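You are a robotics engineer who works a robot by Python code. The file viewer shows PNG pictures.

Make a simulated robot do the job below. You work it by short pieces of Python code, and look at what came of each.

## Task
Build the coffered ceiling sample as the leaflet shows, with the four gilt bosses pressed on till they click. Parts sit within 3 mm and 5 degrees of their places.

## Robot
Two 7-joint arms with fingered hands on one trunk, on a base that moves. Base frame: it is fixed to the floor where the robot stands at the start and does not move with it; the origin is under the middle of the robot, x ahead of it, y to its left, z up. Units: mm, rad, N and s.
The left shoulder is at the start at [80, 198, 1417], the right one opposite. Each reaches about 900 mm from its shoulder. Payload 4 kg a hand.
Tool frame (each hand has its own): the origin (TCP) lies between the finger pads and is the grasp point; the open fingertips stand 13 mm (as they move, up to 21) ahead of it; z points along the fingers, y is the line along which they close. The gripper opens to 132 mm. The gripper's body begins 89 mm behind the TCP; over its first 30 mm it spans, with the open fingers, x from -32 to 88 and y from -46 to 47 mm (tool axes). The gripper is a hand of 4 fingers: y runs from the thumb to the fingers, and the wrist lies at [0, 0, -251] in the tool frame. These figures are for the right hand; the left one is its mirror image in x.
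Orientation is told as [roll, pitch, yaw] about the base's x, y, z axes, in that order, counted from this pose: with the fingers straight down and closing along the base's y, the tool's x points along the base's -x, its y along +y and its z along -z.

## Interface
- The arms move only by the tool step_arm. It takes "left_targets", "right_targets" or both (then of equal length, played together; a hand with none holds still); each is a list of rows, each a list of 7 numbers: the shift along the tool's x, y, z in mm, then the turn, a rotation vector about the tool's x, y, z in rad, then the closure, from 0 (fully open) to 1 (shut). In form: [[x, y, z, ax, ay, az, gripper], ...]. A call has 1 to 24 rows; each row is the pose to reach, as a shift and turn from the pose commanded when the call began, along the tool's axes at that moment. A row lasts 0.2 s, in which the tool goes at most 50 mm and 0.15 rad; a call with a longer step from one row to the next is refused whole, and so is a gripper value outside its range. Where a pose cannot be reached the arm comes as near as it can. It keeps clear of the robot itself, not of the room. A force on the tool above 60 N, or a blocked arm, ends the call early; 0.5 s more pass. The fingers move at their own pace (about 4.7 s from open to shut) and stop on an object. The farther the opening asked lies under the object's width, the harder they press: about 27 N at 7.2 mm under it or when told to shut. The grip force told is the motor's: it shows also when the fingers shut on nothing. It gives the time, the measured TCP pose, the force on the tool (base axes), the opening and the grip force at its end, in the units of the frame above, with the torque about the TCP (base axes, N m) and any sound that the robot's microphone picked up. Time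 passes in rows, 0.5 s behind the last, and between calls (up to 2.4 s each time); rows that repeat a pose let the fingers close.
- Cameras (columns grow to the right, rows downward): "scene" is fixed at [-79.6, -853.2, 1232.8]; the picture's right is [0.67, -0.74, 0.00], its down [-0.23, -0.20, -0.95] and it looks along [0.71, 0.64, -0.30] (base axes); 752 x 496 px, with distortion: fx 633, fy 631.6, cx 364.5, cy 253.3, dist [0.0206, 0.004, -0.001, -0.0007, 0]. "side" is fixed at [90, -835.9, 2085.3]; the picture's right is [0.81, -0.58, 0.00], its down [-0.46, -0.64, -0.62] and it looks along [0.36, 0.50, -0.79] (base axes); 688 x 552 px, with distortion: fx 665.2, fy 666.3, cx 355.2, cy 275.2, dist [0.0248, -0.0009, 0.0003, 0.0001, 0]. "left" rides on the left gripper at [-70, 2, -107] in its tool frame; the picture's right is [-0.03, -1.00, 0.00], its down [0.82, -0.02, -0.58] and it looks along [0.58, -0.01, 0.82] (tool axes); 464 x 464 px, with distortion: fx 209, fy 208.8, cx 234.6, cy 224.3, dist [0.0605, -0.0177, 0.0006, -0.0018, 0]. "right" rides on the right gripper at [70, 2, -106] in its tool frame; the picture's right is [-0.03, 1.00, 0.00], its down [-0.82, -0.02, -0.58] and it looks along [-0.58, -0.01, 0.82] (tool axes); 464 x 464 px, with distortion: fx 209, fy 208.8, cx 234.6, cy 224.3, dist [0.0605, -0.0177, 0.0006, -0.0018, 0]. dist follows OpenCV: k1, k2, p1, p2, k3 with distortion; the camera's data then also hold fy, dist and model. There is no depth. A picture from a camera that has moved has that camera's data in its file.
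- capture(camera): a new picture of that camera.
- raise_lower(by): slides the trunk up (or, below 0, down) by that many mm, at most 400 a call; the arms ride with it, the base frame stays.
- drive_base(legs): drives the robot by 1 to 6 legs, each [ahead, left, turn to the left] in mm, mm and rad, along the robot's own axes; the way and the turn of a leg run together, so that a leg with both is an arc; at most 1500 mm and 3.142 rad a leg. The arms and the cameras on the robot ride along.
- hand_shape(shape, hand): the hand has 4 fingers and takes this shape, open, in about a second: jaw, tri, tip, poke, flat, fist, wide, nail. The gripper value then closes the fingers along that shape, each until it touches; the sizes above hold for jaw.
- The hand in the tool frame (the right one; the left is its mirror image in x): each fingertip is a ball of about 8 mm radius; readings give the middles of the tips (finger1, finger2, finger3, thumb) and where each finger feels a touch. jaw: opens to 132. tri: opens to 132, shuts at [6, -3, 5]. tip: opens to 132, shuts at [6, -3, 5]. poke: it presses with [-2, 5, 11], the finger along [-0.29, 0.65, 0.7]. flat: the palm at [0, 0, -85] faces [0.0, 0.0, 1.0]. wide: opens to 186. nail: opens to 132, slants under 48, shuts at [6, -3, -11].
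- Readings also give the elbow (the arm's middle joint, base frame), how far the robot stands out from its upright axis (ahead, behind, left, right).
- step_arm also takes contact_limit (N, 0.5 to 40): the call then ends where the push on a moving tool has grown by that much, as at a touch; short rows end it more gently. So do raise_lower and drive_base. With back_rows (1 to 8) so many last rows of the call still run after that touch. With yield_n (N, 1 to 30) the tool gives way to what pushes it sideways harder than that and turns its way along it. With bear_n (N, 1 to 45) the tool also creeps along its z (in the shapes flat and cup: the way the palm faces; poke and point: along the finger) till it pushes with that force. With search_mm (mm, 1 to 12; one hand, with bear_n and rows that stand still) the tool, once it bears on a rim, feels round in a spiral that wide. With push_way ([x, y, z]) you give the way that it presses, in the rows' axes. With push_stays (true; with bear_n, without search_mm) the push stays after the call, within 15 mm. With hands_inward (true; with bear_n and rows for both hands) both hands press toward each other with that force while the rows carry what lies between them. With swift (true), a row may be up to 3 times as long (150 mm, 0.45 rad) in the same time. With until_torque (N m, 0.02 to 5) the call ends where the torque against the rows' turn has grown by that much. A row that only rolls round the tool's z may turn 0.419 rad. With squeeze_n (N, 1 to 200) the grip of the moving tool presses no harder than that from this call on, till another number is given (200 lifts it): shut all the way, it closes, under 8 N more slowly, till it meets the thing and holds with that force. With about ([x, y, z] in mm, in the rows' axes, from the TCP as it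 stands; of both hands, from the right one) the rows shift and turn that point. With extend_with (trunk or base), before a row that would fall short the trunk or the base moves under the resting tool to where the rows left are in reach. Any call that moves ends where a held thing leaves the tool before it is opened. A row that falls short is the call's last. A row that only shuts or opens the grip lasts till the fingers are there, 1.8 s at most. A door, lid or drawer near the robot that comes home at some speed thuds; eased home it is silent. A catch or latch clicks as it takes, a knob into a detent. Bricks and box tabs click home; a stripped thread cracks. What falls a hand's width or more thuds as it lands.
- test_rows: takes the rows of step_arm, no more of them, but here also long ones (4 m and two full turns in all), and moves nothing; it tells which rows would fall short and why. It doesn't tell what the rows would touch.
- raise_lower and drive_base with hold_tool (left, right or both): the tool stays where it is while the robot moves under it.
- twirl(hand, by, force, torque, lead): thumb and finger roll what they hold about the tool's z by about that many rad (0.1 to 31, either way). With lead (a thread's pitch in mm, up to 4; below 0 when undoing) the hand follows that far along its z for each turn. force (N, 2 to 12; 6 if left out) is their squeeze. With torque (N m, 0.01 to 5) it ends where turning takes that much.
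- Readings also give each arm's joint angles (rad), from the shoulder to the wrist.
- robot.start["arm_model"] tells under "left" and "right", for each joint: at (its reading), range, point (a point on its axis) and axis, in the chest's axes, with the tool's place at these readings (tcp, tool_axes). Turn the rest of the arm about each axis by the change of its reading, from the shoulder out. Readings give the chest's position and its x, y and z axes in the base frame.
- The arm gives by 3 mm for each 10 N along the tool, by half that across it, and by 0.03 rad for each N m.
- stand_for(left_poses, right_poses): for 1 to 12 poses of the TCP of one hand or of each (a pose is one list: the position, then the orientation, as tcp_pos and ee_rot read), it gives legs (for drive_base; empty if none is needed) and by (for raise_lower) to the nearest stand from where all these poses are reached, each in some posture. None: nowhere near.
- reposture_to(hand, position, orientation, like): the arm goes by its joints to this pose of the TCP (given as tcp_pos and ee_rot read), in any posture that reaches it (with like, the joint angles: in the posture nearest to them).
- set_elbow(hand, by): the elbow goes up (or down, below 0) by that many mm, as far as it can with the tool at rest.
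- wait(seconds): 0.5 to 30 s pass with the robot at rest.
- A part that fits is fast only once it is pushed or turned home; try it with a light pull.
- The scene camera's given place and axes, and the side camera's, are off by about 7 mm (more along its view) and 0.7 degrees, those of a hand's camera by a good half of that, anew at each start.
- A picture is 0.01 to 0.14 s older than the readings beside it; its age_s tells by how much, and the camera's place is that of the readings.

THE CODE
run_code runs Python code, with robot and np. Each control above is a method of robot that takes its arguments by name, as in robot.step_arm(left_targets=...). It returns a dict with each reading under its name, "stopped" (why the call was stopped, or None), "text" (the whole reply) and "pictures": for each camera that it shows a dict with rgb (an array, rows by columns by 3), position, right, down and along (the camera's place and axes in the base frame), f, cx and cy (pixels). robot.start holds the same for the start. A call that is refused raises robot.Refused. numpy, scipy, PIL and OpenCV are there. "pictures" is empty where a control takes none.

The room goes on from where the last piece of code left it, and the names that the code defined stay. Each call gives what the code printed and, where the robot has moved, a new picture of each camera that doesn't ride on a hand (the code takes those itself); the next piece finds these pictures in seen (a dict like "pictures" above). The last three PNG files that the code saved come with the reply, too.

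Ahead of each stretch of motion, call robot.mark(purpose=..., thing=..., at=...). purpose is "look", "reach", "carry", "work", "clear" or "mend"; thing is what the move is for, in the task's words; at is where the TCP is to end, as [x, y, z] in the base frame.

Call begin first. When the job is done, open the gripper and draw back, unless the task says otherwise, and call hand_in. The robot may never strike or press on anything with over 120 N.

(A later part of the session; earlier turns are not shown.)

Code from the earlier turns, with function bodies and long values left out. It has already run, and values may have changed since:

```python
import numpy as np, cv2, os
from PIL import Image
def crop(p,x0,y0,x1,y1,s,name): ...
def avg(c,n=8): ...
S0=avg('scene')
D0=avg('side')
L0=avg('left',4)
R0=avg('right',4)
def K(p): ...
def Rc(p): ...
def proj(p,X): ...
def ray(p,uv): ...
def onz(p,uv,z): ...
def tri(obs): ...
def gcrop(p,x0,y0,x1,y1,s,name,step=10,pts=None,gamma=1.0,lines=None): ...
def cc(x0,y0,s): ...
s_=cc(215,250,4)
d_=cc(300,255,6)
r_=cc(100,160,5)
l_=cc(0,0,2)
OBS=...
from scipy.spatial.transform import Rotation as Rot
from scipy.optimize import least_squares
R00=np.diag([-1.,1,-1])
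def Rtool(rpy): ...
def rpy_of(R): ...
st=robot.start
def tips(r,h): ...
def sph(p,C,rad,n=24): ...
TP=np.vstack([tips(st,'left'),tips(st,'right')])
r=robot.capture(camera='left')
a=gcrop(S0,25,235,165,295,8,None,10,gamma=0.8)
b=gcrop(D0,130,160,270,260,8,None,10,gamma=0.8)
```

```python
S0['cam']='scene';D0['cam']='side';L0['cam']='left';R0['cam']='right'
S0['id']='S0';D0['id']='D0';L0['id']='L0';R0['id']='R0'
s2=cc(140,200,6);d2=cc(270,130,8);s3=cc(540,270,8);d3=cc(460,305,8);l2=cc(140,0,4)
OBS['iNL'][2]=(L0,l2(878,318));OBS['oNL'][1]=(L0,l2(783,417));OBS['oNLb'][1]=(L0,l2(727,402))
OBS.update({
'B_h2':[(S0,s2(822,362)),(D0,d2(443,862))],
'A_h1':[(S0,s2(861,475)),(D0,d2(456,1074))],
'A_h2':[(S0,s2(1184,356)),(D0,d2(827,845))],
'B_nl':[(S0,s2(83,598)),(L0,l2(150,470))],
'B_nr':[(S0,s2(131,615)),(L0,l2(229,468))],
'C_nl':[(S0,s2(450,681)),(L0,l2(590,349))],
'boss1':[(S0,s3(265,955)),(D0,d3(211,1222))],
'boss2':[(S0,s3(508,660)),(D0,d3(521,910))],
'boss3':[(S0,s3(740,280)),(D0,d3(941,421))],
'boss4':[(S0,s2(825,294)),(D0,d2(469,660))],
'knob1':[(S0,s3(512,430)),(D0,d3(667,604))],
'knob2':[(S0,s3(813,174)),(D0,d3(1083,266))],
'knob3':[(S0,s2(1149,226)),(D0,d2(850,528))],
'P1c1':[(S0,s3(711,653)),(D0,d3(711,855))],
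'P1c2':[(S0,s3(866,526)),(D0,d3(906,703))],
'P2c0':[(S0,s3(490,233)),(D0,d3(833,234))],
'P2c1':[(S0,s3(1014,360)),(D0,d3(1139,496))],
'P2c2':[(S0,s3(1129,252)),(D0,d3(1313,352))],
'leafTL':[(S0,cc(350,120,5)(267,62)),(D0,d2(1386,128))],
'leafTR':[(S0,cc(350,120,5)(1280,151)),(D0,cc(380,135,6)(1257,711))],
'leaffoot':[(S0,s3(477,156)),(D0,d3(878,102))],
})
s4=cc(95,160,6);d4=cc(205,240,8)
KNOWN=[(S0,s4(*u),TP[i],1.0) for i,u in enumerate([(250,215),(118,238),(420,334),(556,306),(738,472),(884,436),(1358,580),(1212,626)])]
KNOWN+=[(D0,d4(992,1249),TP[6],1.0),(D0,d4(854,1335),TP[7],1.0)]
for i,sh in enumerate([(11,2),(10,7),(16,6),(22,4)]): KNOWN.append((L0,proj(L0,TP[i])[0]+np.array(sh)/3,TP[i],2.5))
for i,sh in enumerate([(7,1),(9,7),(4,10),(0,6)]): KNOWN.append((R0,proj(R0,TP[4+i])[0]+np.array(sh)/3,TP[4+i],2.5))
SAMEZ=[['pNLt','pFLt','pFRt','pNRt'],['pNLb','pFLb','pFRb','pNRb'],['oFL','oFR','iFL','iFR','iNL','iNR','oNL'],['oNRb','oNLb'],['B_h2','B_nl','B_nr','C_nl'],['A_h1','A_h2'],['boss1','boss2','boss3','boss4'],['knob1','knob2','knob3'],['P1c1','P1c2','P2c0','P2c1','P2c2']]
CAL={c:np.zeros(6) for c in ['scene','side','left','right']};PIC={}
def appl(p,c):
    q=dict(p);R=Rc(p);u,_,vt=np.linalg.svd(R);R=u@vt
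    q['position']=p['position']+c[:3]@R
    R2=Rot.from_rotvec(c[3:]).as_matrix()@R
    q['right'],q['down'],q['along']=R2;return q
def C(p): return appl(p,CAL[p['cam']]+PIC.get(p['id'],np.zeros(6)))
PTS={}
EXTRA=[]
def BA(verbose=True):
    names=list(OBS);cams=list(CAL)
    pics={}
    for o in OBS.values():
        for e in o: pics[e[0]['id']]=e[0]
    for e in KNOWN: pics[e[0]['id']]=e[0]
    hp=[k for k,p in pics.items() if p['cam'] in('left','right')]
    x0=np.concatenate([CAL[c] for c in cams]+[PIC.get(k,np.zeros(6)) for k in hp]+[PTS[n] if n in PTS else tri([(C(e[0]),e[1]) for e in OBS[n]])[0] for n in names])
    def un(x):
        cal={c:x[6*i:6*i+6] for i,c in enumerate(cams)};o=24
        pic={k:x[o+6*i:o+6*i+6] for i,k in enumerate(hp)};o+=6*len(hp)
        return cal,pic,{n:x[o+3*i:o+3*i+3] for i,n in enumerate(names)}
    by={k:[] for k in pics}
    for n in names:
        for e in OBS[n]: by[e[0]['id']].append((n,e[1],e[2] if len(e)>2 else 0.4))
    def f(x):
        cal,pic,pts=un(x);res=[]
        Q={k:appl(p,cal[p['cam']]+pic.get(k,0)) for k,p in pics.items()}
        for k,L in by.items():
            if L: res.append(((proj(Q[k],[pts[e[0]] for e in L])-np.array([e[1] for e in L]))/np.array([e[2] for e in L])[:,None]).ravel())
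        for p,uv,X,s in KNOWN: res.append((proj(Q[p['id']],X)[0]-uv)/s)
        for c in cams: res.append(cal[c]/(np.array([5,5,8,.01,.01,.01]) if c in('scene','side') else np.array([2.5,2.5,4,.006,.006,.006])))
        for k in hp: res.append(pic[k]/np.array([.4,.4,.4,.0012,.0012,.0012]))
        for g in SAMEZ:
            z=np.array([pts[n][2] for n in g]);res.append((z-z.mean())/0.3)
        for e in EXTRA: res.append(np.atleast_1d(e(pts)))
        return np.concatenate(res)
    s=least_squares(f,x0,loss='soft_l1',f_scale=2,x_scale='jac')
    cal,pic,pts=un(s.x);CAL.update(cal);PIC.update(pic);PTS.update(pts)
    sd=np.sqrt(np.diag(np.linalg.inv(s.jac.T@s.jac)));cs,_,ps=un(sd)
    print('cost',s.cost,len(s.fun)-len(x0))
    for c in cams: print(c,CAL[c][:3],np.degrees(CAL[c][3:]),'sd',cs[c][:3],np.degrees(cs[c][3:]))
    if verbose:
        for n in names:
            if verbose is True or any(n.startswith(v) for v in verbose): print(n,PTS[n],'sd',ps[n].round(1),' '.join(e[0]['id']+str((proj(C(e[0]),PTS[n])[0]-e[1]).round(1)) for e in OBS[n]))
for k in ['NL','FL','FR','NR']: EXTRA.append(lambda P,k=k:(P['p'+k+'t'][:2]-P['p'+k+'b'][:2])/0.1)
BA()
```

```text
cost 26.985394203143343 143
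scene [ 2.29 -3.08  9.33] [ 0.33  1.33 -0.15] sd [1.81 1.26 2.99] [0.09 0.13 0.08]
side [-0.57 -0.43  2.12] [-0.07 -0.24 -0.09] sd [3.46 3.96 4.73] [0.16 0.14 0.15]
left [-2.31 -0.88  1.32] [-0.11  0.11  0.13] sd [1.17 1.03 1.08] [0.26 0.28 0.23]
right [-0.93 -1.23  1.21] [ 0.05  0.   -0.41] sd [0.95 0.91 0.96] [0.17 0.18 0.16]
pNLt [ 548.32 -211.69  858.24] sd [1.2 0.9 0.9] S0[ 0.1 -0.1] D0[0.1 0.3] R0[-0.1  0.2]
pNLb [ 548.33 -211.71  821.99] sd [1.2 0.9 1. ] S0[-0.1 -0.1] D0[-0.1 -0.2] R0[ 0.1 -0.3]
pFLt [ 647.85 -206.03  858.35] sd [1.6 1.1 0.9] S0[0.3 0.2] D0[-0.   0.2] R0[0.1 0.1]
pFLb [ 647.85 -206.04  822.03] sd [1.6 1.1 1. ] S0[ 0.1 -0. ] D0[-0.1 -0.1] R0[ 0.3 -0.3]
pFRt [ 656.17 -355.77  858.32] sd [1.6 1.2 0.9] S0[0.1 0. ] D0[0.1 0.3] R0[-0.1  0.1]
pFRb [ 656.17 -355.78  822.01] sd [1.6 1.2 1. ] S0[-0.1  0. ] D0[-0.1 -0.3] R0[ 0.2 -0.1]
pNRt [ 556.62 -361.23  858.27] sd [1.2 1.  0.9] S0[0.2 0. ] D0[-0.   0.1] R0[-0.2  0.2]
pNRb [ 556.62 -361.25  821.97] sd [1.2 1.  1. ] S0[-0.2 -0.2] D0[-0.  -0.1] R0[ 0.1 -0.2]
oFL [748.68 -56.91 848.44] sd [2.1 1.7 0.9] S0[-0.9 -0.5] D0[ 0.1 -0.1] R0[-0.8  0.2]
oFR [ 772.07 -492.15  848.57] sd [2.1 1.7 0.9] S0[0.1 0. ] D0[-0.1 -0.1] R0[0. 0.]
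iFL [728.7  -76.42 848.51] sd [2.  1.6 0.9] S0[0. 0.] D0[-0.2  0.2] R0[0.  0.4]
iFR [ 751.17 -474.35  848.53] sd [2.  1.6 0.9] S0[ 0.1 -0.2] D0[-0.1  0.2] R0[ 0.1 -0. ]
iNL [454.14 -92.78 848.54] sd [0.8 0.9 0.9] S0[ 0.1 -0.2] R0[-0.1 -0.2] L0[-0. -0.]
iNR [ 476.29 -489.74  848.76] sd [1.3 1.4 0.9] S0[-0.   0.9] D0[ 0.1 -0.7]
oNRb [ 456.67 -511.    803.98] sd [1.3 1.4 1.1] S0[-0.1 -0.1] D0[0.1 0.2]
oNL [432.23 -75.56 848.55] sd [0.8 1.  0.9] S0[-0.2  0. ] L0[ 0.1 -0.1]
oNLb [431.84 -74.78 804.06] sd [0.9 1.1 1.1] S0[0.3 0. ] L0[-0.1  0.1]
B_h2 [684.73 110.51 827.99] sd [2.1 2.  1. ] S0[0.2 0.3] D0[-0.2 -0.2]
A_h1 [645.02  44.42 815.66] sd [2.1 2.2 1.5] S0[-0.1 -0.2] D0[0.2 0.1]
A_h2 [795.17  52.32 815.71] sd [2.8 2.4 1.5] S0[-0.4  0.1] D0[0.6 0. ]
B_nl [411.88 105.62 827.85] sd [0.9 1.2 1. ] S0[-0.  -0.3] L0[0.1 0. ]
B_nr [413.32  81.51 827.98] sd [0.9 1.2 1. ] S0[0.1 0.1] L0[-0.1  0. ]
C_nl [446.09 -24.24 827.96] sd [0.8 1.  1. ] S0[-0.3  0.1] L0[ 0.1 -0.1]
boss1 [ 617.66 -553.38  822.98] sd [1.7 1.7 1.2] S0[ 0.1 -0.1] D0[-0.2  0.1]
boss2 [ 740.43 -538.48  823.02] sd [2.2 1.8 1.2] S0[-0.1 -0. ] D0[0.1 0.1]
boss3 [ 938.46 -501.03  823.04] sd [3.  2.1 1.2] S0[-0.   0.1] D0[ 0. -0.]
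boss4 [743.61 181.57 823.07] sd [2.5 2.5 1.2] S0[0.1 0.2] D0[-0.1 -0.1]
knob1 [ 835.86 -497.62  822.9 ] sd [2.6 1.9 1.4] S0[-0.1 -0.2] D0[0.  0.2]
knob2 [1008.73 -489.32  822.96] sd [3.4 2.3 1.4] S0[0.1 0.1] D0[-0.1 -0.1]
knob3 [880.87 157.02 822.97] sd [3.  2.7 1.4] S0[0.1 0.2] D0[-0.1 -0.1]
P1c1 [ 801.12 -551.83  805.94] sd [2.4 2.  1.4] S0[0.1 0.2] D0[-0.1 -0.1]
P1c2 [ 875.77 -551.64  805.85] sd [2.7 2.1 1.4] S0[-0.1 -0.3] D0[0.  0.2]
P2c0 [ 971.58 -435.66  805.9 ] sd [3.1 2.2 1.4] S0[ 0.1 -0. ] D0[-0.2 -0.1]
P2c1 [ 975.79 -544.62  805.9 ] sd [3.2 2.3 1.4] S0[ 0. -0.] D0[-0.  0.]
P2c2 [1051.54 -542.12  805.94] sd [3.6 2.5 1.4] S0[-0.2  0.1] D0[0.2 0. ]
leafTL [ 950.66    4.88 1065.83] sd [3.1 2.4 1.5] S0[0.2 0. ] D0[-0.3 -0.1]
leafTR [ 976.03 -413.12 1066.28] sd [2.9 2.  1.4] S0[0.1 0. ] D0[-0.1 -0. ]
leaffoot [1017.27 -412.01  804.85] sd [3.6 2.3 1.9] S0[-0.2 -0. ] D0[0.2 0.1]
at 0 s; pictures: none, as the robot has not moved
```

```python
S=C(S0);D=C(D0);L=C(L0);R=C(R0)
print('A',[onz(D,d2(*u),828) for u in [(1095,622),(835,778),(878,818),(466,1010),(505,1052)]],[onz(S,s2(*u),828) for u in[(522,540),(573,556)]])
print('B',[onz(D,d2(*u),828) for u in [(722,665),(765,708)]])
print('C',[onz(D,d2(*u),828) for u in [(768,1052),(812,1100),(572,1178),(614,1222)]],onz(D,d2(562,1244),816),onz(L,l2(678,345),828))
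print('D',[onz(D,d2(*u),828) for u in [(777,130),(822,102),(1155,397),(962,215),(915,243)]],onz(D,d2(958,270),816))
print('P3',[onz(D,d2(*u),806.5) for u in [(815,423),(1043,594),(882,705),(655,533)]])
s5=cc(25,235,8)
print('P4',[onz(S,s5(*u),806.5) for u in [(432,218),(655,305),(918,228)]],onz(S,s5(663,163),823))
print('table',onz(S,s5(92,263),804),onz(D,d3(1400,380),804),onz(D,(428,536),804),onz(D,(332,111),804),onz(R,(27,181),804))
print('leaf bottom',onz(D,d2(957,968),804),onz(D,d3(430,460),804))
print('estop',tri([(D,(174.5,447)),(L,(212,167)),(R,(371,-1))]))
print('led',tri([(D,(217,520)),(L,(272,168.5)),(R,(282,1))]))
X=tri([(D,(217,520)),(L,(272,168.5)),(R,(282,1))])[0]
print('base front',onz(L,(242,146),X[2]),'col',onz(L,(212,211),X[2]),onz(L,(270,212),X[2]),'side',onz(L,(192,190),X[2]),onz(L,(292,180),X[2]))
print('legs',onz(R,(175,117),0),onz(R,(397,98),0))
for h,ps in [('left',[[720,48,822,0,0,0.05],[652,-281,840,0,0,1.63]]),('left',[[1030,190,822,0,0,1.63],[606,-358,840,0,0,3.19]]),('right',[[1009,-489,822,0,0,0],[510,-430,840,0,0,0.05]])]:
    r=robot.stand_for(**{h+'_poses':ps});print(r['text'])
gcrop(D0,0,130,340,552,3,'a.png',50)
```

```text
A [array([916.65,  71.23, 828.  ]), array([806.36,  66.03, 828.  ]), array([807.12,  44.37, 828.  ]), array([656.35,  55.53, 828.  ]), array([656.54,  34.76, 828.  ])] [array([521.  ,  48.89, 828.  ]), array([523.37,  26.97, 828.  ])]
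B [array([806.39, 127.09, 828.  ]), array([806.38, 103.6 , 828.  ])]
C [array([721.73, -12.35, 828.  ]), array([721.34, -35.34, 828.  ]), array([644.94, -17.22, 828.  ]), array([645.48, -38.17, 828.  ])] [633.3 -28.2 816. ] [447.26 -48.87 828.  ]
D [array([976.22, 326.03, 828.  ]), array([998.15, 328.67, 828.  ]), array([999.18, 141.8 , 828.  ]), array([1002.1 ,  252.33,  828.  ]), array([980.  , 250.52, 828.  ])] [992.23 241.04 816.  ]
P3 [array([911.98, 216.96, 806.5 ]), array([924.81, 107.02, 806.5 ]), array([850.56,  98.24, 806.5 ]), array([836.45, 206.13, 806.5 ])]
P4 [array([438.83, 465.95, 806.5 ]), array([446.28, 355.41, 806.5 ]), array([520.41, 362.24, 806.5 ])] [479.34 415.06 823.  ]
table [367.14 502.82 804.  ] [1065.06 -561.53  804.  ] [ 432.89 -598.78  804.  ] [1002.18  537.3   804.  ] [ 431.92 -589.67  804.  ]
leaf bottom [802.58  -4.02 804.  ] [ 826.97 -422.03  804.  ]
estop (array([147.2 , 123.64, 259.81]), [array([ 0.7, -0.3]), array([ 0.1, -0.9]), array([ 1.2, -3. ])])
led (array([ 144.76, -127.8 ,  256.03]), [array([-0.4, -0.9]), array([-0.1, -0.6]), array([-1. , -1.2])])
base front [230.28   2.42 256.03] col [-75.26 133.21 256.03] [ -73.29 -147.07  256.03] side [ 33.17 218.84 256.03] [  92.8  -222.26  256.03]
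legs [ 460.03 -549.65    0.  ] [422.73 463.91   0.  ]
legs: [[225.0, -225.0, 0.0]]
by: -100.0
legs: [[375.0, -150.0, 0.0], [0.0, 0.0, -0.262]]
by: -200.0
legs: [[375.0, -225.0, 0.0], [0.0, 0.0, 0.262]]
by: -100.0
at 0 s; pictures: scene, side, a.png
```

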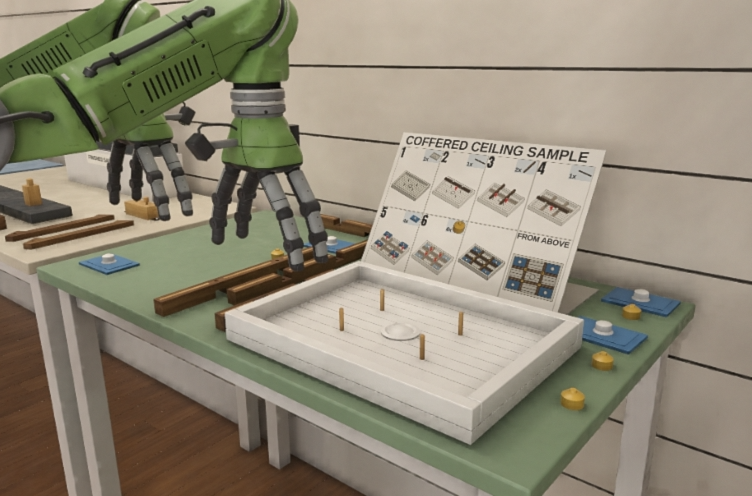

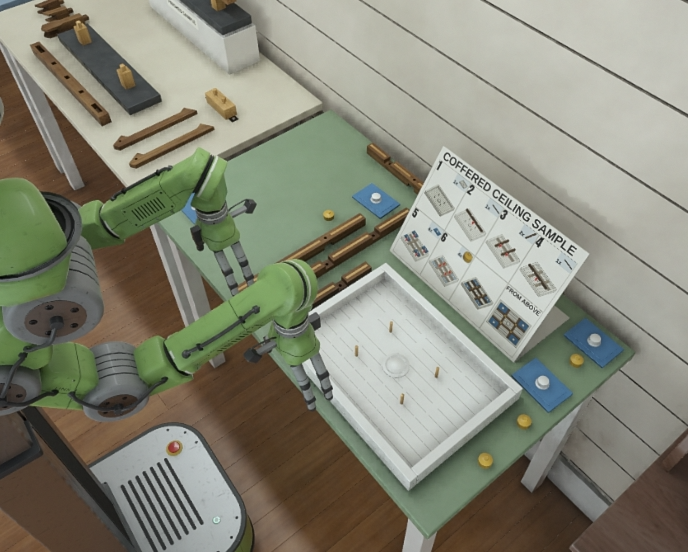

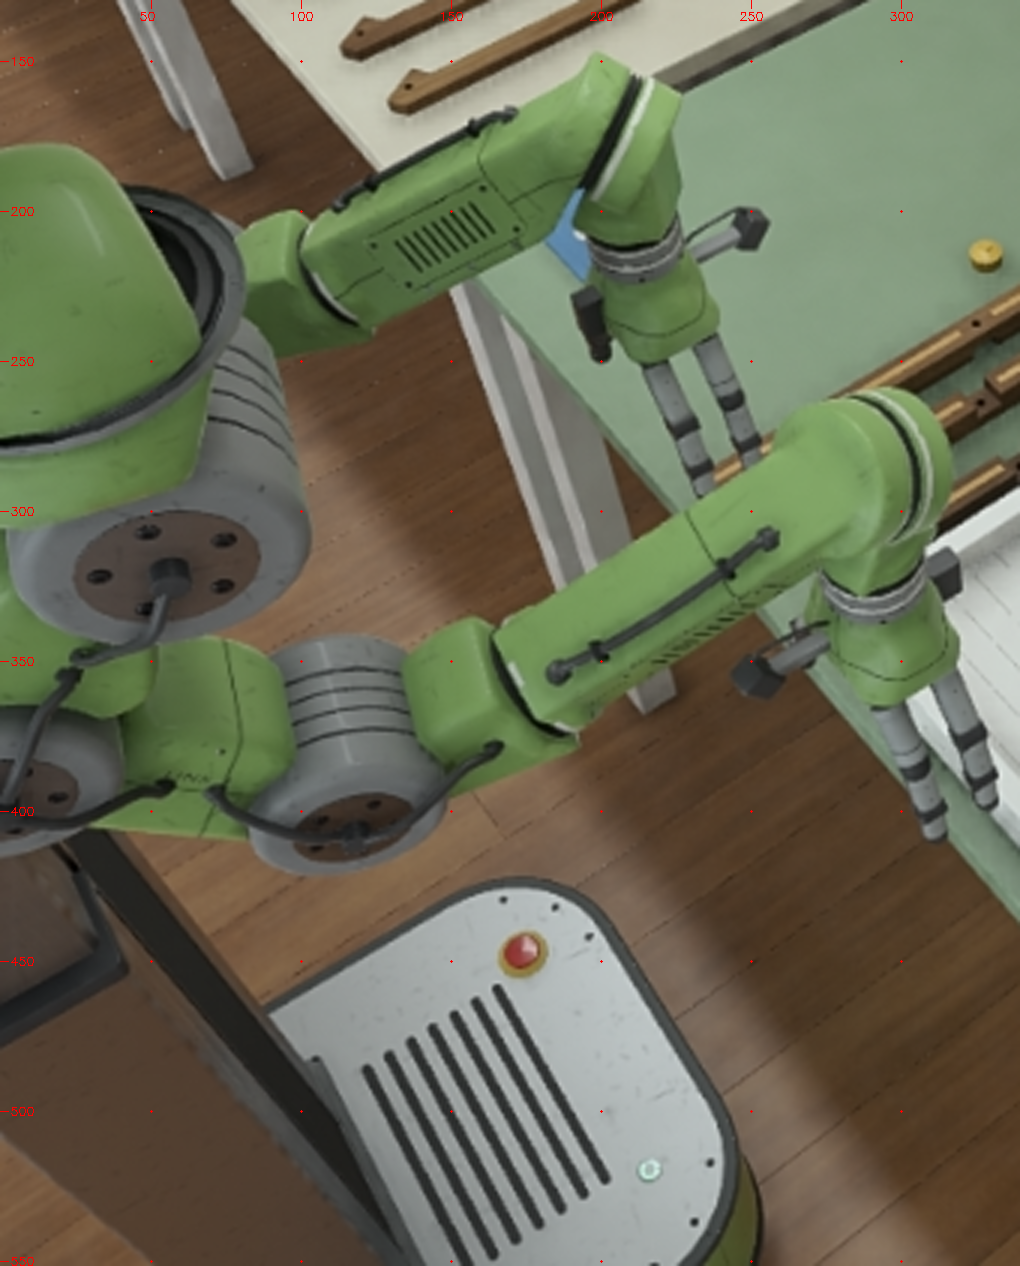

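```python
AM=robot.start['arm_model']
def fk(h,q,allp=False):
    m=AM[h];Rm=np.eye(3);t=np.zeros(3);pts=[]
    for i in range(7):
        p=np.array(m['point'][i]);a=np.array(m['axis'][i]);a=a/np.linalg.norm(a)
        pts.append(Rm@p+t)
        Ri=cv2.Rodrigues(a*(q[i]-m['at'][i]))[0]
        t=Rm@(p-Ri@p)+t;Rm=Rm@Ri
    P=Rm@np.array(m['tcp'])+t;RR=Rm@np.array(m['tool_axes']).T
    return (P,RR,np.array(pts)) if allp else (P,RR)
def ik(h,P,Rt,q0=None,w=0.5):
    m=AM[h];rg=np.array(m['range']);q0=np.array(m['at'] if q0 is None else q0);q0=np.clip(q0,rg[:,0]+.021,rg[:,1]-.021)
    def f(q):
        p,r=fk(h,q);return np.r_[p-P,300*Rot.from_matrix(r@Rt.T).as_rotvec(),w*(q-q0)]
    s=least_squares(f,q0,bounds=(rg[:,0]+.02,rg[:,1]-.02));return s.x,np.linalg.norm(s.fun[:6])
sh=np.array([78.3,-196.9,0])
for dz in [-650,-600,-550,-500,-450,-400,-350,-300,-250,-200,-150,-100]:
    out=[]
    for r in range(100,700,25):
        q,e=ik('right',sh+[r,0,dz],Rtool([0,0,0]));
        if e<1: out.append((r,q))
    print(dz,[o[0] for o in out][::max(1,len(out)-1)],len(out),out[0][1] if out else '',out[-1][1] if out else '')
```

```text
-650 [100, 500] 17 [-0.   -1.04  0.66  1.57  2.73  1.42  1.17] [-0.    0.66  0.03  0.46  2.76  1.35  1.19]
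-600 [100, 525] 18 [-0.   -1.12  0.7   1.75  2.67  1.58  1.1 ] [-0.    0.62  0.15  0.53  2.69  1.54  1.12]
-550 [100, 575] 20 [-0.   -1.13  0.63  1.98  2.58  1.79  1.02] [-0.    1.08 -0.2   0.33  2.73  1.43  1.16]
-500 [100, 575] 20 [-0.   -1.13  0.59  2.18  2.47  2.01  0.9 ] [-0.    0.76  0.2   0.54  2.58  1.8   1.01]
-450 [100, 600] 21 [-0.   -1.13  0.6   2.33  2.32  2.27  0.75] [-0.    0.9   0.14  0.5   2.54  1.88  0.97]
-400 [100, 625] 22 [-0.   -1.13  0.67  2.44  2.06  2.62  0.49] [-0.    1.15 -0.01  0.41  2.54  1.88  0.97]
-350 [250, 625] 16 [-0.   -1.08  1.58  1.56  1.86  2.84  0.29] [-0.    1.07  0.15  0.48  2.42  2.11  0.85]
-300 [425, 625] 9 [-0.   -0.2   1.59  0.67  1.86  2.84  0.29] [-0.    1.09  0.22  0.51  2.31  2.28  0.74]
-250 [475, 625] 7 [0.   0.15 1.54 0.36 1.86 2.84 0.29] [-0.    1.14  0.25  0.5   2.2   2.44  0.63]
-200 [500, 625] 6 [0.   0.42 1.51 0.12 1.86 2.84 0.29] [0.   1.24 0.25 0.48 2.1  2.57 0.53]
-150 [550, 625] 4 [0.   0.84 1.16 0.06 1.86 2.84 0.29] [0.   1.38 0.19 0.43 2.02 2.67 0.45]
-100 [600, 625] 2 [0.   1.32 0.54 0.2  1.86 2.84 0.29] [0.   1.62 0.01 0.37 2.01 2.68 0.44]
at 0 s; pictures: none, as the robot has not moved
```

```python
def Rz(a): return np.array([[np.cos(a),-np.sin(a)],[np.sin(a),np.cos(a)]])
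cur=np.array([0.,0,0]); 
def rel(pose,stand,by,cur=(0,0,0)):
    xy=Rz(cur[2])@(Rz(-stand[2])@(np.array(pose[:2])-stand[:2]))+np.array(cur[:2])
    return [float(xy[0]),float(xy[1]),float(pose[2]-by),0,0,float(pose[3]-stand[2]+cur[2])]
LP={'Apick':(720,48,822,.05),'Aup':(720,48,905,.05),'Aplace':(652,-281,840,1.63),'Cpick':(584,-30,822,.05),'Cup':(584,-30,905,.05),'Rpins':(606,-358,840,3.19),'Lpins':(598,-209,840,3.19),'Dpick':(996,191,822,1.65),'Bpick':(610,106,822,.06),'Bup':(610,106,905,.06),'Bplace':(552,-286,840,1.63),'P3':(881,157,820,1.7),'P4':(479,415,820,1.6),'P4up':(479,415,890,1.6),'NL':(497,-146,838,1.6),'NR':(513,-436,838,1.6)}
for stand in [(282,-10,-0.35)]:
    print(stand)
    for k,p in LP.items():
        r=robot.stand_for(left_poses=[rel(p,np.array(stand),-100)]);print(k,r['legs'],r['by'])
print(onz(D,(575,551),750),onz(D,(688,452),750),onz(D,(575,551),450),onz(D,(688,452),450))
```

```text
(282, -10, -0.35)
Apick [] 0.0
Aup [] 0.0
Aplace [] -100.0
Cpick [] 0.0
Cup [] 0.0
Rpins [[75.0, -75.0, 0.0]] 0.0
Lpins [] 0.0
Dpick [[150.0, 0.0, 0.0]] 0.0
Bpick [] 0.0
Bup [[-75.0, 0.0, 0.0]] 0.0
Bplace [] 0.0
P3 [] 0.0
P4 [] 0.0
P4up [] 0.0
NL [] 0.0
NR [[0.0, -150.0, 0.0]] 0.0
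[ 658.2  -774.43  750.  ] [1000.93 -775.4   750.  ] [ 785.88 -760.98  450.  ] [1205.69 -762.17  450.  ]
at 0 s; pictures: scene, side
```

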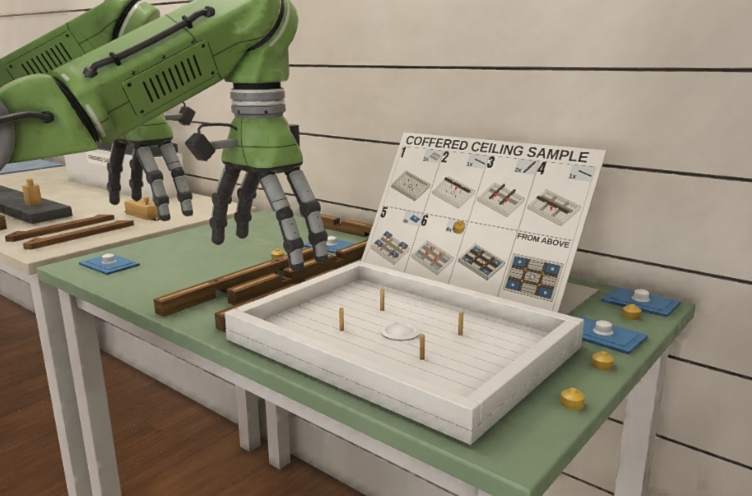

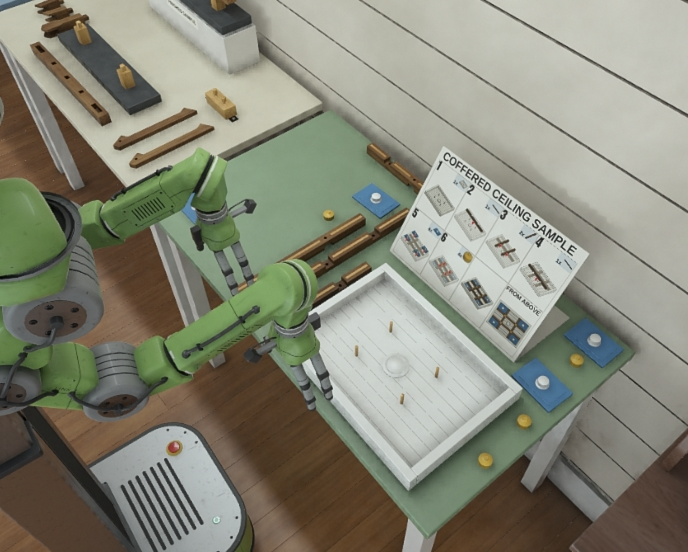

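```python
ST=dict(robot.start)
CMD={h:[np.array(ST[h+'_tcp_pos']),Rtool(ST[h+'_ee_rot'])] for h in('left','right')}
def row(h,P,Rm,g,base=None):
    P0,R0_=base or CMD[h]
    return [float(v) for v in np.r_[R0_.T@(np.array(P)-P0),Rot.from_matrix(R0_.T@Rm).as_rotvec(),g]]
for z in [922,972,1020]:
    rows=[row('left',[80+r*np.cos(-.5),198+r*np.sin(-.5),z],Rtool([0,0,0]),0) for r in range(400,660,20)]
    r=robot.test_rows(left_targets=rows);print(z,r['text'])
```

```text
922 left hand would fall short: row 12, 13 (row 12: the arm is stretched; short by 19.0 mm and 0.0 rad; the last pose is in reach with the trunk moved by -150.0 mm; with extend_with the robot looks for a place from which the rows are in reach)
left fingertips at the last pose, as now bent (base frame): [[659.0, -35.0, 918.0], [623.0, -35.0, 918.0], [624.0, -183.0, 918.0], [660.0, -183.0, 918.0]]
972 left hand would fall short: row 13 (row 13: the arm is stretched; short by 22.0 mm and 0.0 rad; the last pose is in reach with the trunk moved by -100.0 mm; with extend_with the robot looks for a place from which the rows are in reach)
left fingertips at the last pose, as now bent (base frame): [[659.0, -35.0, 968.0], [623.0, -35.0, 968.0], [623.0, -183.0, 968.0], [659.0, -183.0, 968.0]]
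1020 left hand would fall short: row 13 (row 13: the arm is stretched; short by 8.0 mm and 0.0 rad; the last pose is in reach with the trunk moved by -50.0 mm; with extend_with the robot looks for a place from which the rows are in reach)
left fingertips at the last pose, as now bent (base frame): [[659.0, -35.0, 1016.0], [623.0, -35.0, 1016.0], [623.0, -183.0, 1016.0], [659.0, -183.0, 1016.0]]
at 0 s; pictures: scene, side
```

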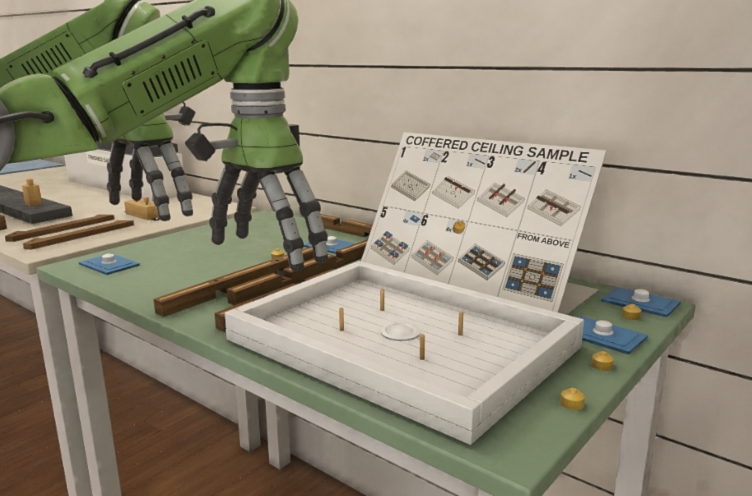

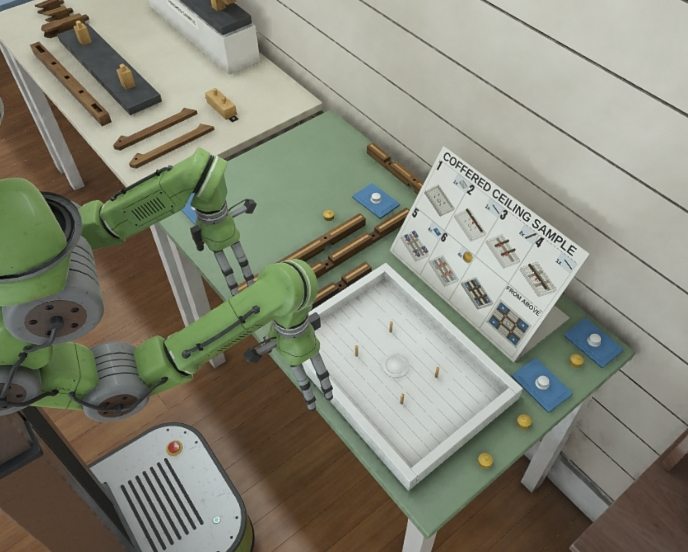

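```python
def tseq(stand,by,seq,park,h='left'):
    o='right' if h=='left' else 'left'
    rows=[]
    for p in seq:
        q=rel(p,np.array(stand),by);rows.append(row(h,q[:3],Rtool(q[3:]),0.7))
    q=rel(park,np.array(stand),by);pr=row(o,q[:3],Rtool(q[3:]),0)
    r=robot.test_rows(**{h+'_targets':rows,o+'_targets':[pr]*len(rows)})
    print([l for l in r['text'].split('\n') if 'fingertips' not in l])
up=lambda p,z=900:(p[0],p[1],z,p[3])
def pp(*ks):
    s=[]
    for k in ks: s+=[up(LP[k]),LP[k],up(LP[k])]
    return s
for stand,by in [((282,-10,-0.35),-100),((290,-15,-0.3),-100),((300,-25,-0.25),-100)]:
    print(stand,np.array(stand[:2])+Rz(stand[2])@[80,198])
    park=(580,-620,913,-0.5)
    tseq(stand,by,pp('Apick','Aplace','Cpick')+[(560,-200,900,1.6)]+pp('Rpins'),park)
    tseq(stand,by,[(700,0,900,1.6)]+pp('Dpick')+[(700,0,900,2.2)]+pp('Lpins')+[(600,-50,900,1.6)]+pp('Bpick','Bplace'),park)
    tseq(stand,by,[(700,0,900,1.6)]+pp('P3')+[(650,0,900,1.6)]+pp('NR')+[(700,100,900,1.6),(650,300,900,1.6)]+pp('P4')+[(650,300,900,1.6),(700,100,900,1.6)]+pp('NL'),park)
```

```text
(282, -10, -0.35) [425.04 148.56]
['left hand would fall short: row 11, 12, 13 (row 11: joint 4, 7 at its end (1 is at the shoulder); short by 36.0 mm and 1.03 rad; the last pose is in reach with the trunk moved by -250.0 mm; with extend_with the robot looks for a place from which the rows are in reach)']
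['left hand would fall short: row 6, 7, 8, 9, 10, 11, 12 (row 6: joint 3, 7 at its end (1 is at the shoulder); short by 63.0 mm and 1.466 rad; another posture of the arm reaches the last pose; with extend_with the robot looks for a place from which the rows are in reach)']
['left hand would fall short: row 6, 7, 8, 9, 10, 11, 12, 13, 14, 15 (row 6: the arm would meet the other arm; short by 28.0 mm and 0.0 rad; another posture of the arm reaches the last pose; with extend_with the robot looks for a place from which the rows are in reach)']
(290, -15, -0.3) [424.94 150.52]
['left hand would fall short: row 11, 12, 13 (row 11: joint 4, 7 at its end (1 is at the shoulder); short by 35.0 mm and 1.03 rad; no clear posture reaches the last pose from here; it does with the base -71.0 mm ahead and -71.0 to the left; it does with the tool turned by [-0.244, -0.087, 0.0] rad about the base axes; with extend_with the robot looks for a place from which the rows are in reach)']
['left hand would fall short: row 6, 7, 8, 9 (row 6: joint 3, 7 at its end (1 is at the shoulder); short by 63.0 mm and 1.466 rad; the last pose is in reach with the trunk moved by -50.0 mm; with extend_with the robot looks for a place from which the rows are in reach)']
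['left hand would fall short: row 6, 7, 8, 10, 11, 12, 13, 14, 15 (row 6: the arm would meet the other arm; short by 35.0 mm and 0.0 rad; another posture of the arm reaches the last pose; with extend_with the robot looks for a place from which the rows are in reach)']
(300, -25, -0.25) [426.5  147.05]
['left hand would fall short: row 11, 12, 13 (row 11: joint 4, 7 at its end (1 is at the shoulder); short by 35.0 mm and 1.03 rad; no clear posture reaches the last pose from here; it does with the base -71.0 mm ahead and -71.0 to the left; it does with the tool turned by [-0.506, -0.157, 0.0] rad about the base axes; with extend_with the robot looks for a place from which the rows are in reach)']
['left hand would fall short: row 6, 7, 8, 9 (row 6: joint 3, 7 at its end (1 is at the shoulder); short by 63.0 mm and 1.466 rad; no clear posture reaches the last pose from here; it does with the base -71.0 mm ahead and -71.0 to the left; it does with the tool turned by [-0.122, -0.227, 0.0] rad about the base axes; with extend_with the robot looks for a place from which the rows are in reach)']
['left hand would fall short: row 6, 7, 8, 10, 11, 12, 13, 14, 15 (row 6: the arm would meet the other arm; short by 42.0 mm and 0.0 rad; another posture of the arm reaches the last pose; with extend_with the robot looks for a place from which the rows are in reach)']
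at 0 s; pictures: scene, side
```

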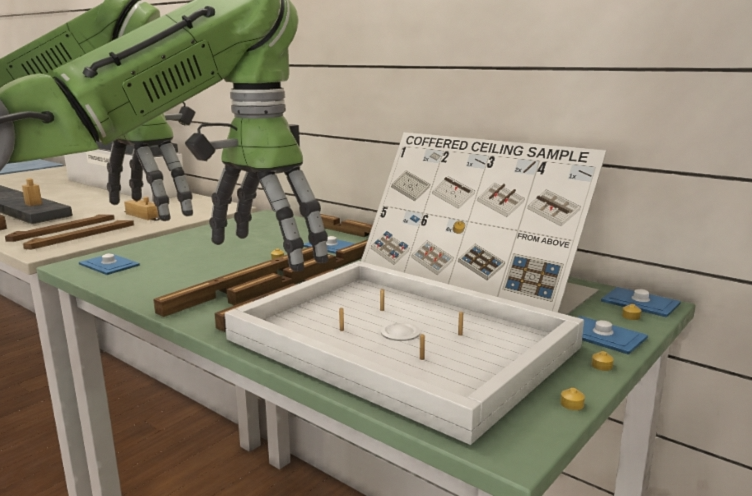

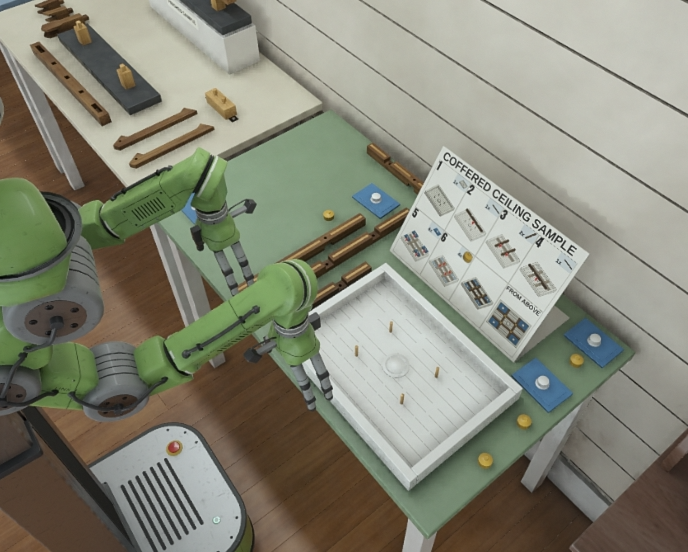

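```python
def tseq(stand,by,seq,park,h='left'):
    o='right' if h=='left' else 'left'
    rows=[]
    for p in seq:
        q=rel(p,np.array(stand),by);w=row(h,q[:3],Rtool([0,0,0]),0.7);w[3:6]=[0,0,-q[5]];rows.append(w)
    q=rel(park,np.array(stand),by);pr=row(o,q[:3],Rtool(q[3:]),0)
    r=robot.test_rows(**{h+'_targets':rows,o+'_targets':[pr]*len(rows)})
    print([l[:170] for l in r['text'].split('\n') if 'fingertips' not in l])
LP['FL']=(691,-137,838,1.6)
for stand,by in [((282,-10,-0.35),-100),((275,0,-0.42),-100),((290,-15,-0.3),-100)]:
    print(stand,np.array(stand[:2])+Rz(stand[2])@[80,198])
    park=(520,-640,913,-0.7)
    tseq(stand,by,pp('Apick','Aplace','Cpick')+[(560,-200,900,1.6)]+pp('Rpins'),park)
    tseq(stand,by,[(700,0,900,1.6)]+pp('Dpick')+[(700,0,900,2.2)]+pp('Lpins')+[(600,-50,900,1.6)]+pp('Bpick','Bplace'),park)
    tseq(stand,by,[(700,0,900,1.6)]+pp('P3')+[(650,0,900,1.6)]+pp('FL')+[(700,100,900,1.6),(650,300,900,1.6)]+pp('P4')+[(650,300,900,1.6),(700,100,900,1.6)]+pp('NL'),park)
```

```text
(282, -10, -0.35) [425.04 148.56]
['every row is in reach']
["left hand would fall short: row 10, 11, 12 (row 10: the arm would meet the robot's body; short by 5.0 mm and 0.052 rad; another posture of the arm reaches the last pose; "]
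["left hand would fall short: row 9, 10, 11, 12, 13, 14, 15 (row 9: the arm would meet the robot's body; short by 18.0 mm and 0.0 rad; another posture of the arm reaches th"]
(275, 0, -0.42) [428.78 148.17]
['every row is in reach']
["left hand would fall short: row 10, 11, 12 (row 10: the arm would meet the robot's body; short by 18.0 mm and 0.175 rad; another posture of the arm reaches the last pose;"]
["left hand would fall short: row 9, 10, 11, 12, 13, 14, 15, 16, 17, 18 (row 9: the arm would meet the robot's body; short by 36.0 mm and 0.0 rad; another posture of the ar"]
(290, -15, -0.3) [424.94 150.52]
['every row is in reach']
['every row is in reach']
["left hand would fall short: row 10, 11, 12, 13, 14, 15 (row 10: the arm would meet the robot's body; short by 207.0 mm and 0.0 rad; another posture of the arm reaches the"]
at 0 s; pictures: scene, side
```

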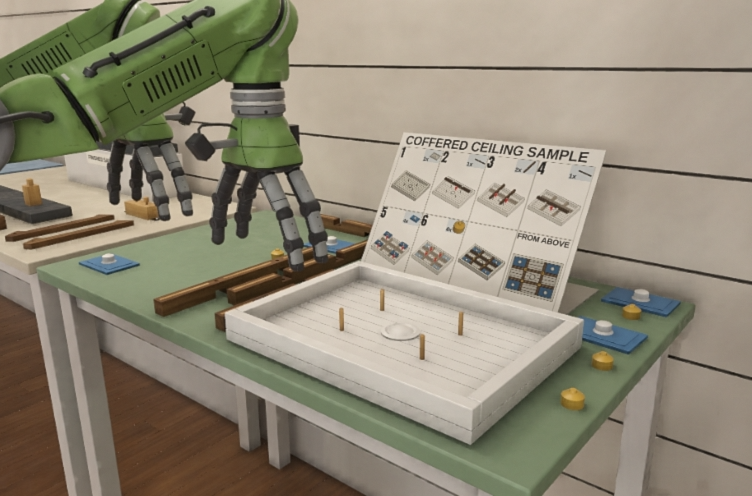

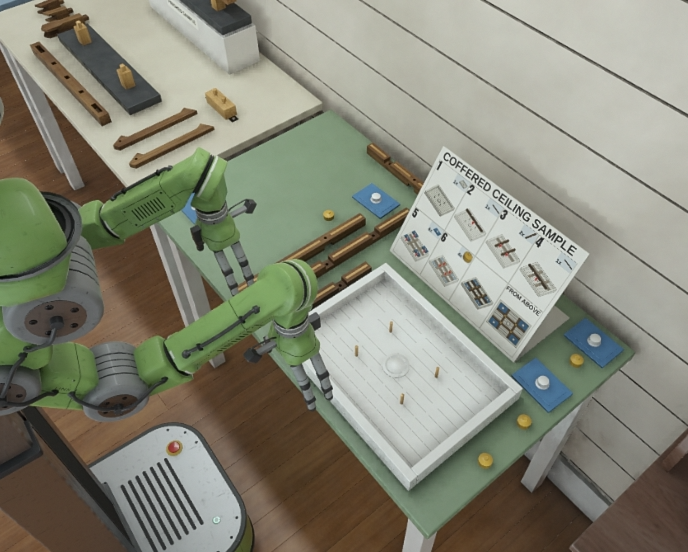

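```python
stand=(297,-19,-0.26);park=(520,-640,913,-0.7)
tseq(stand,-100,pp('Apick','Aplace','Cpick')+[(560,-200,900,1.6)]+pp('Rpins'),park)
tseq(stand,-100,[(700,0,900,1.6)]+pp('Dpick')+[(700,0,900,2.2)]+pp('Lpins')+[(600,-50,900,1.6)]+pp('Bpick','Bplace'),park)
def leg(cur,goal):
    d=Rz(-cur[2])@(np.array(goal[:2])-cur[:2]);th=goal[2]-cur[2]
    A=np.eye(2) if abs(th)<1e-6 else np.array([[np.sin(th),np.cos(th)-1],[1-np.cos(th),np.sin(th)]])/th
    v=np.linalg.solve(A,d);return [float(v[0]),float(v[1]),float(th)]
ALL={}
def snap(c,n=4):
    ims=[]
    for i in range(n):
        p=robot.capture(camera=c)['pictures'][c];ims.append(p['rgb'].astype(float))
    p=dict(p);p['rgb']=np.clip(np.mean(ims,0)+0.5,0,255).astype(np.uint8)
    p['cam']=c;pre={'scene':'S','side':'D','left':'L','right':'R'}[c]
    p['id']=pre+str(1+sum(k[0]==pre for k in ALL));p['st']={k:v for k,v in ST.items() if k!='pictures'};ALL[p['id']]=p;globals()[p['id']]=p
    return p
robot.mark(purpose='reach',thing='long beam with notches on top',at=[680,-87,1013])
r=robot.drive_base(legs=[leg(np.zeros(3),stand)]);ST.update(r);print(r['text'])
snap('left');snap('right');snap('scene');snap('side')
gcrop(L1,0,0,464,464,3,'a.png',20);gcrop(R1,0,0,464,464,3,'b.png',20,gamma=1.5)
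```

```text
['every row is in reach']
['every row is in reach']
time_s: 3.5
left_tcp_pos: [680.1, -88.6, 1013.5]
left_ee_rot: [0.001, 0.004, -0.261]
left_wrist_force: [-0.2, 0.2, 0.3]
left_wrist_torque: [0.0, 0.01, -0.01]
left_gripper_width: 132.2
left_gripper_force: 0.1
left_shape: jaw
left_fingertips: [[-18.0, 74.1, 4.3], [17.7, 73.7, 5.1], [17.8, -73.9, 4.8], [-18.2, -73.5, 5.3]]
left_joint angles: [-0.494, -0.447, 1.136, 1.367, 1.866, 2.84, -2.353]
left_elbow: [469.1, 107.5, 1152.2]
right_tcp_pos: [587.6, -374.9, 1011.8]
right_ee_rot: [0.001, 0.004, -0.262]
right_wrist_force: [0.5, 0.1, -0.3]
right_wrist_torque: [0.04, 0.0, 0.0]
right_gripper_width: 131.8
right_gripper_force: 0.1
right_shape: jaw
right_fingertips: [[17.7, 74.8, 5.0], [-17.8, 73.8, 4.9], [-18.1, -74.7, 4.9], [18.3, -74.0, 4.7]]
right_joint angles: [0.239, -0.7, 1.257, 1.477, 1.936, 2.765, 0.126]
right_elbow: [333.2, -236.3, 1160.0]
trunk travel left (down, up): [-823.0, 17.0]
robot x, y, heading: [298.4, -22.7, -0.257]
stands out: [484.0, 275.0, 309.0, 352.0]
chest position: [298.7, -20.0, 1414.1]
chest axes: [[0.9659, -0.2588, -0.0026], [0.2588, 0.9659, 0.0005], [0.0024, -0.0011, 1.0]]
at 4 s; pictures: scene, side, a.png, b.png
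```

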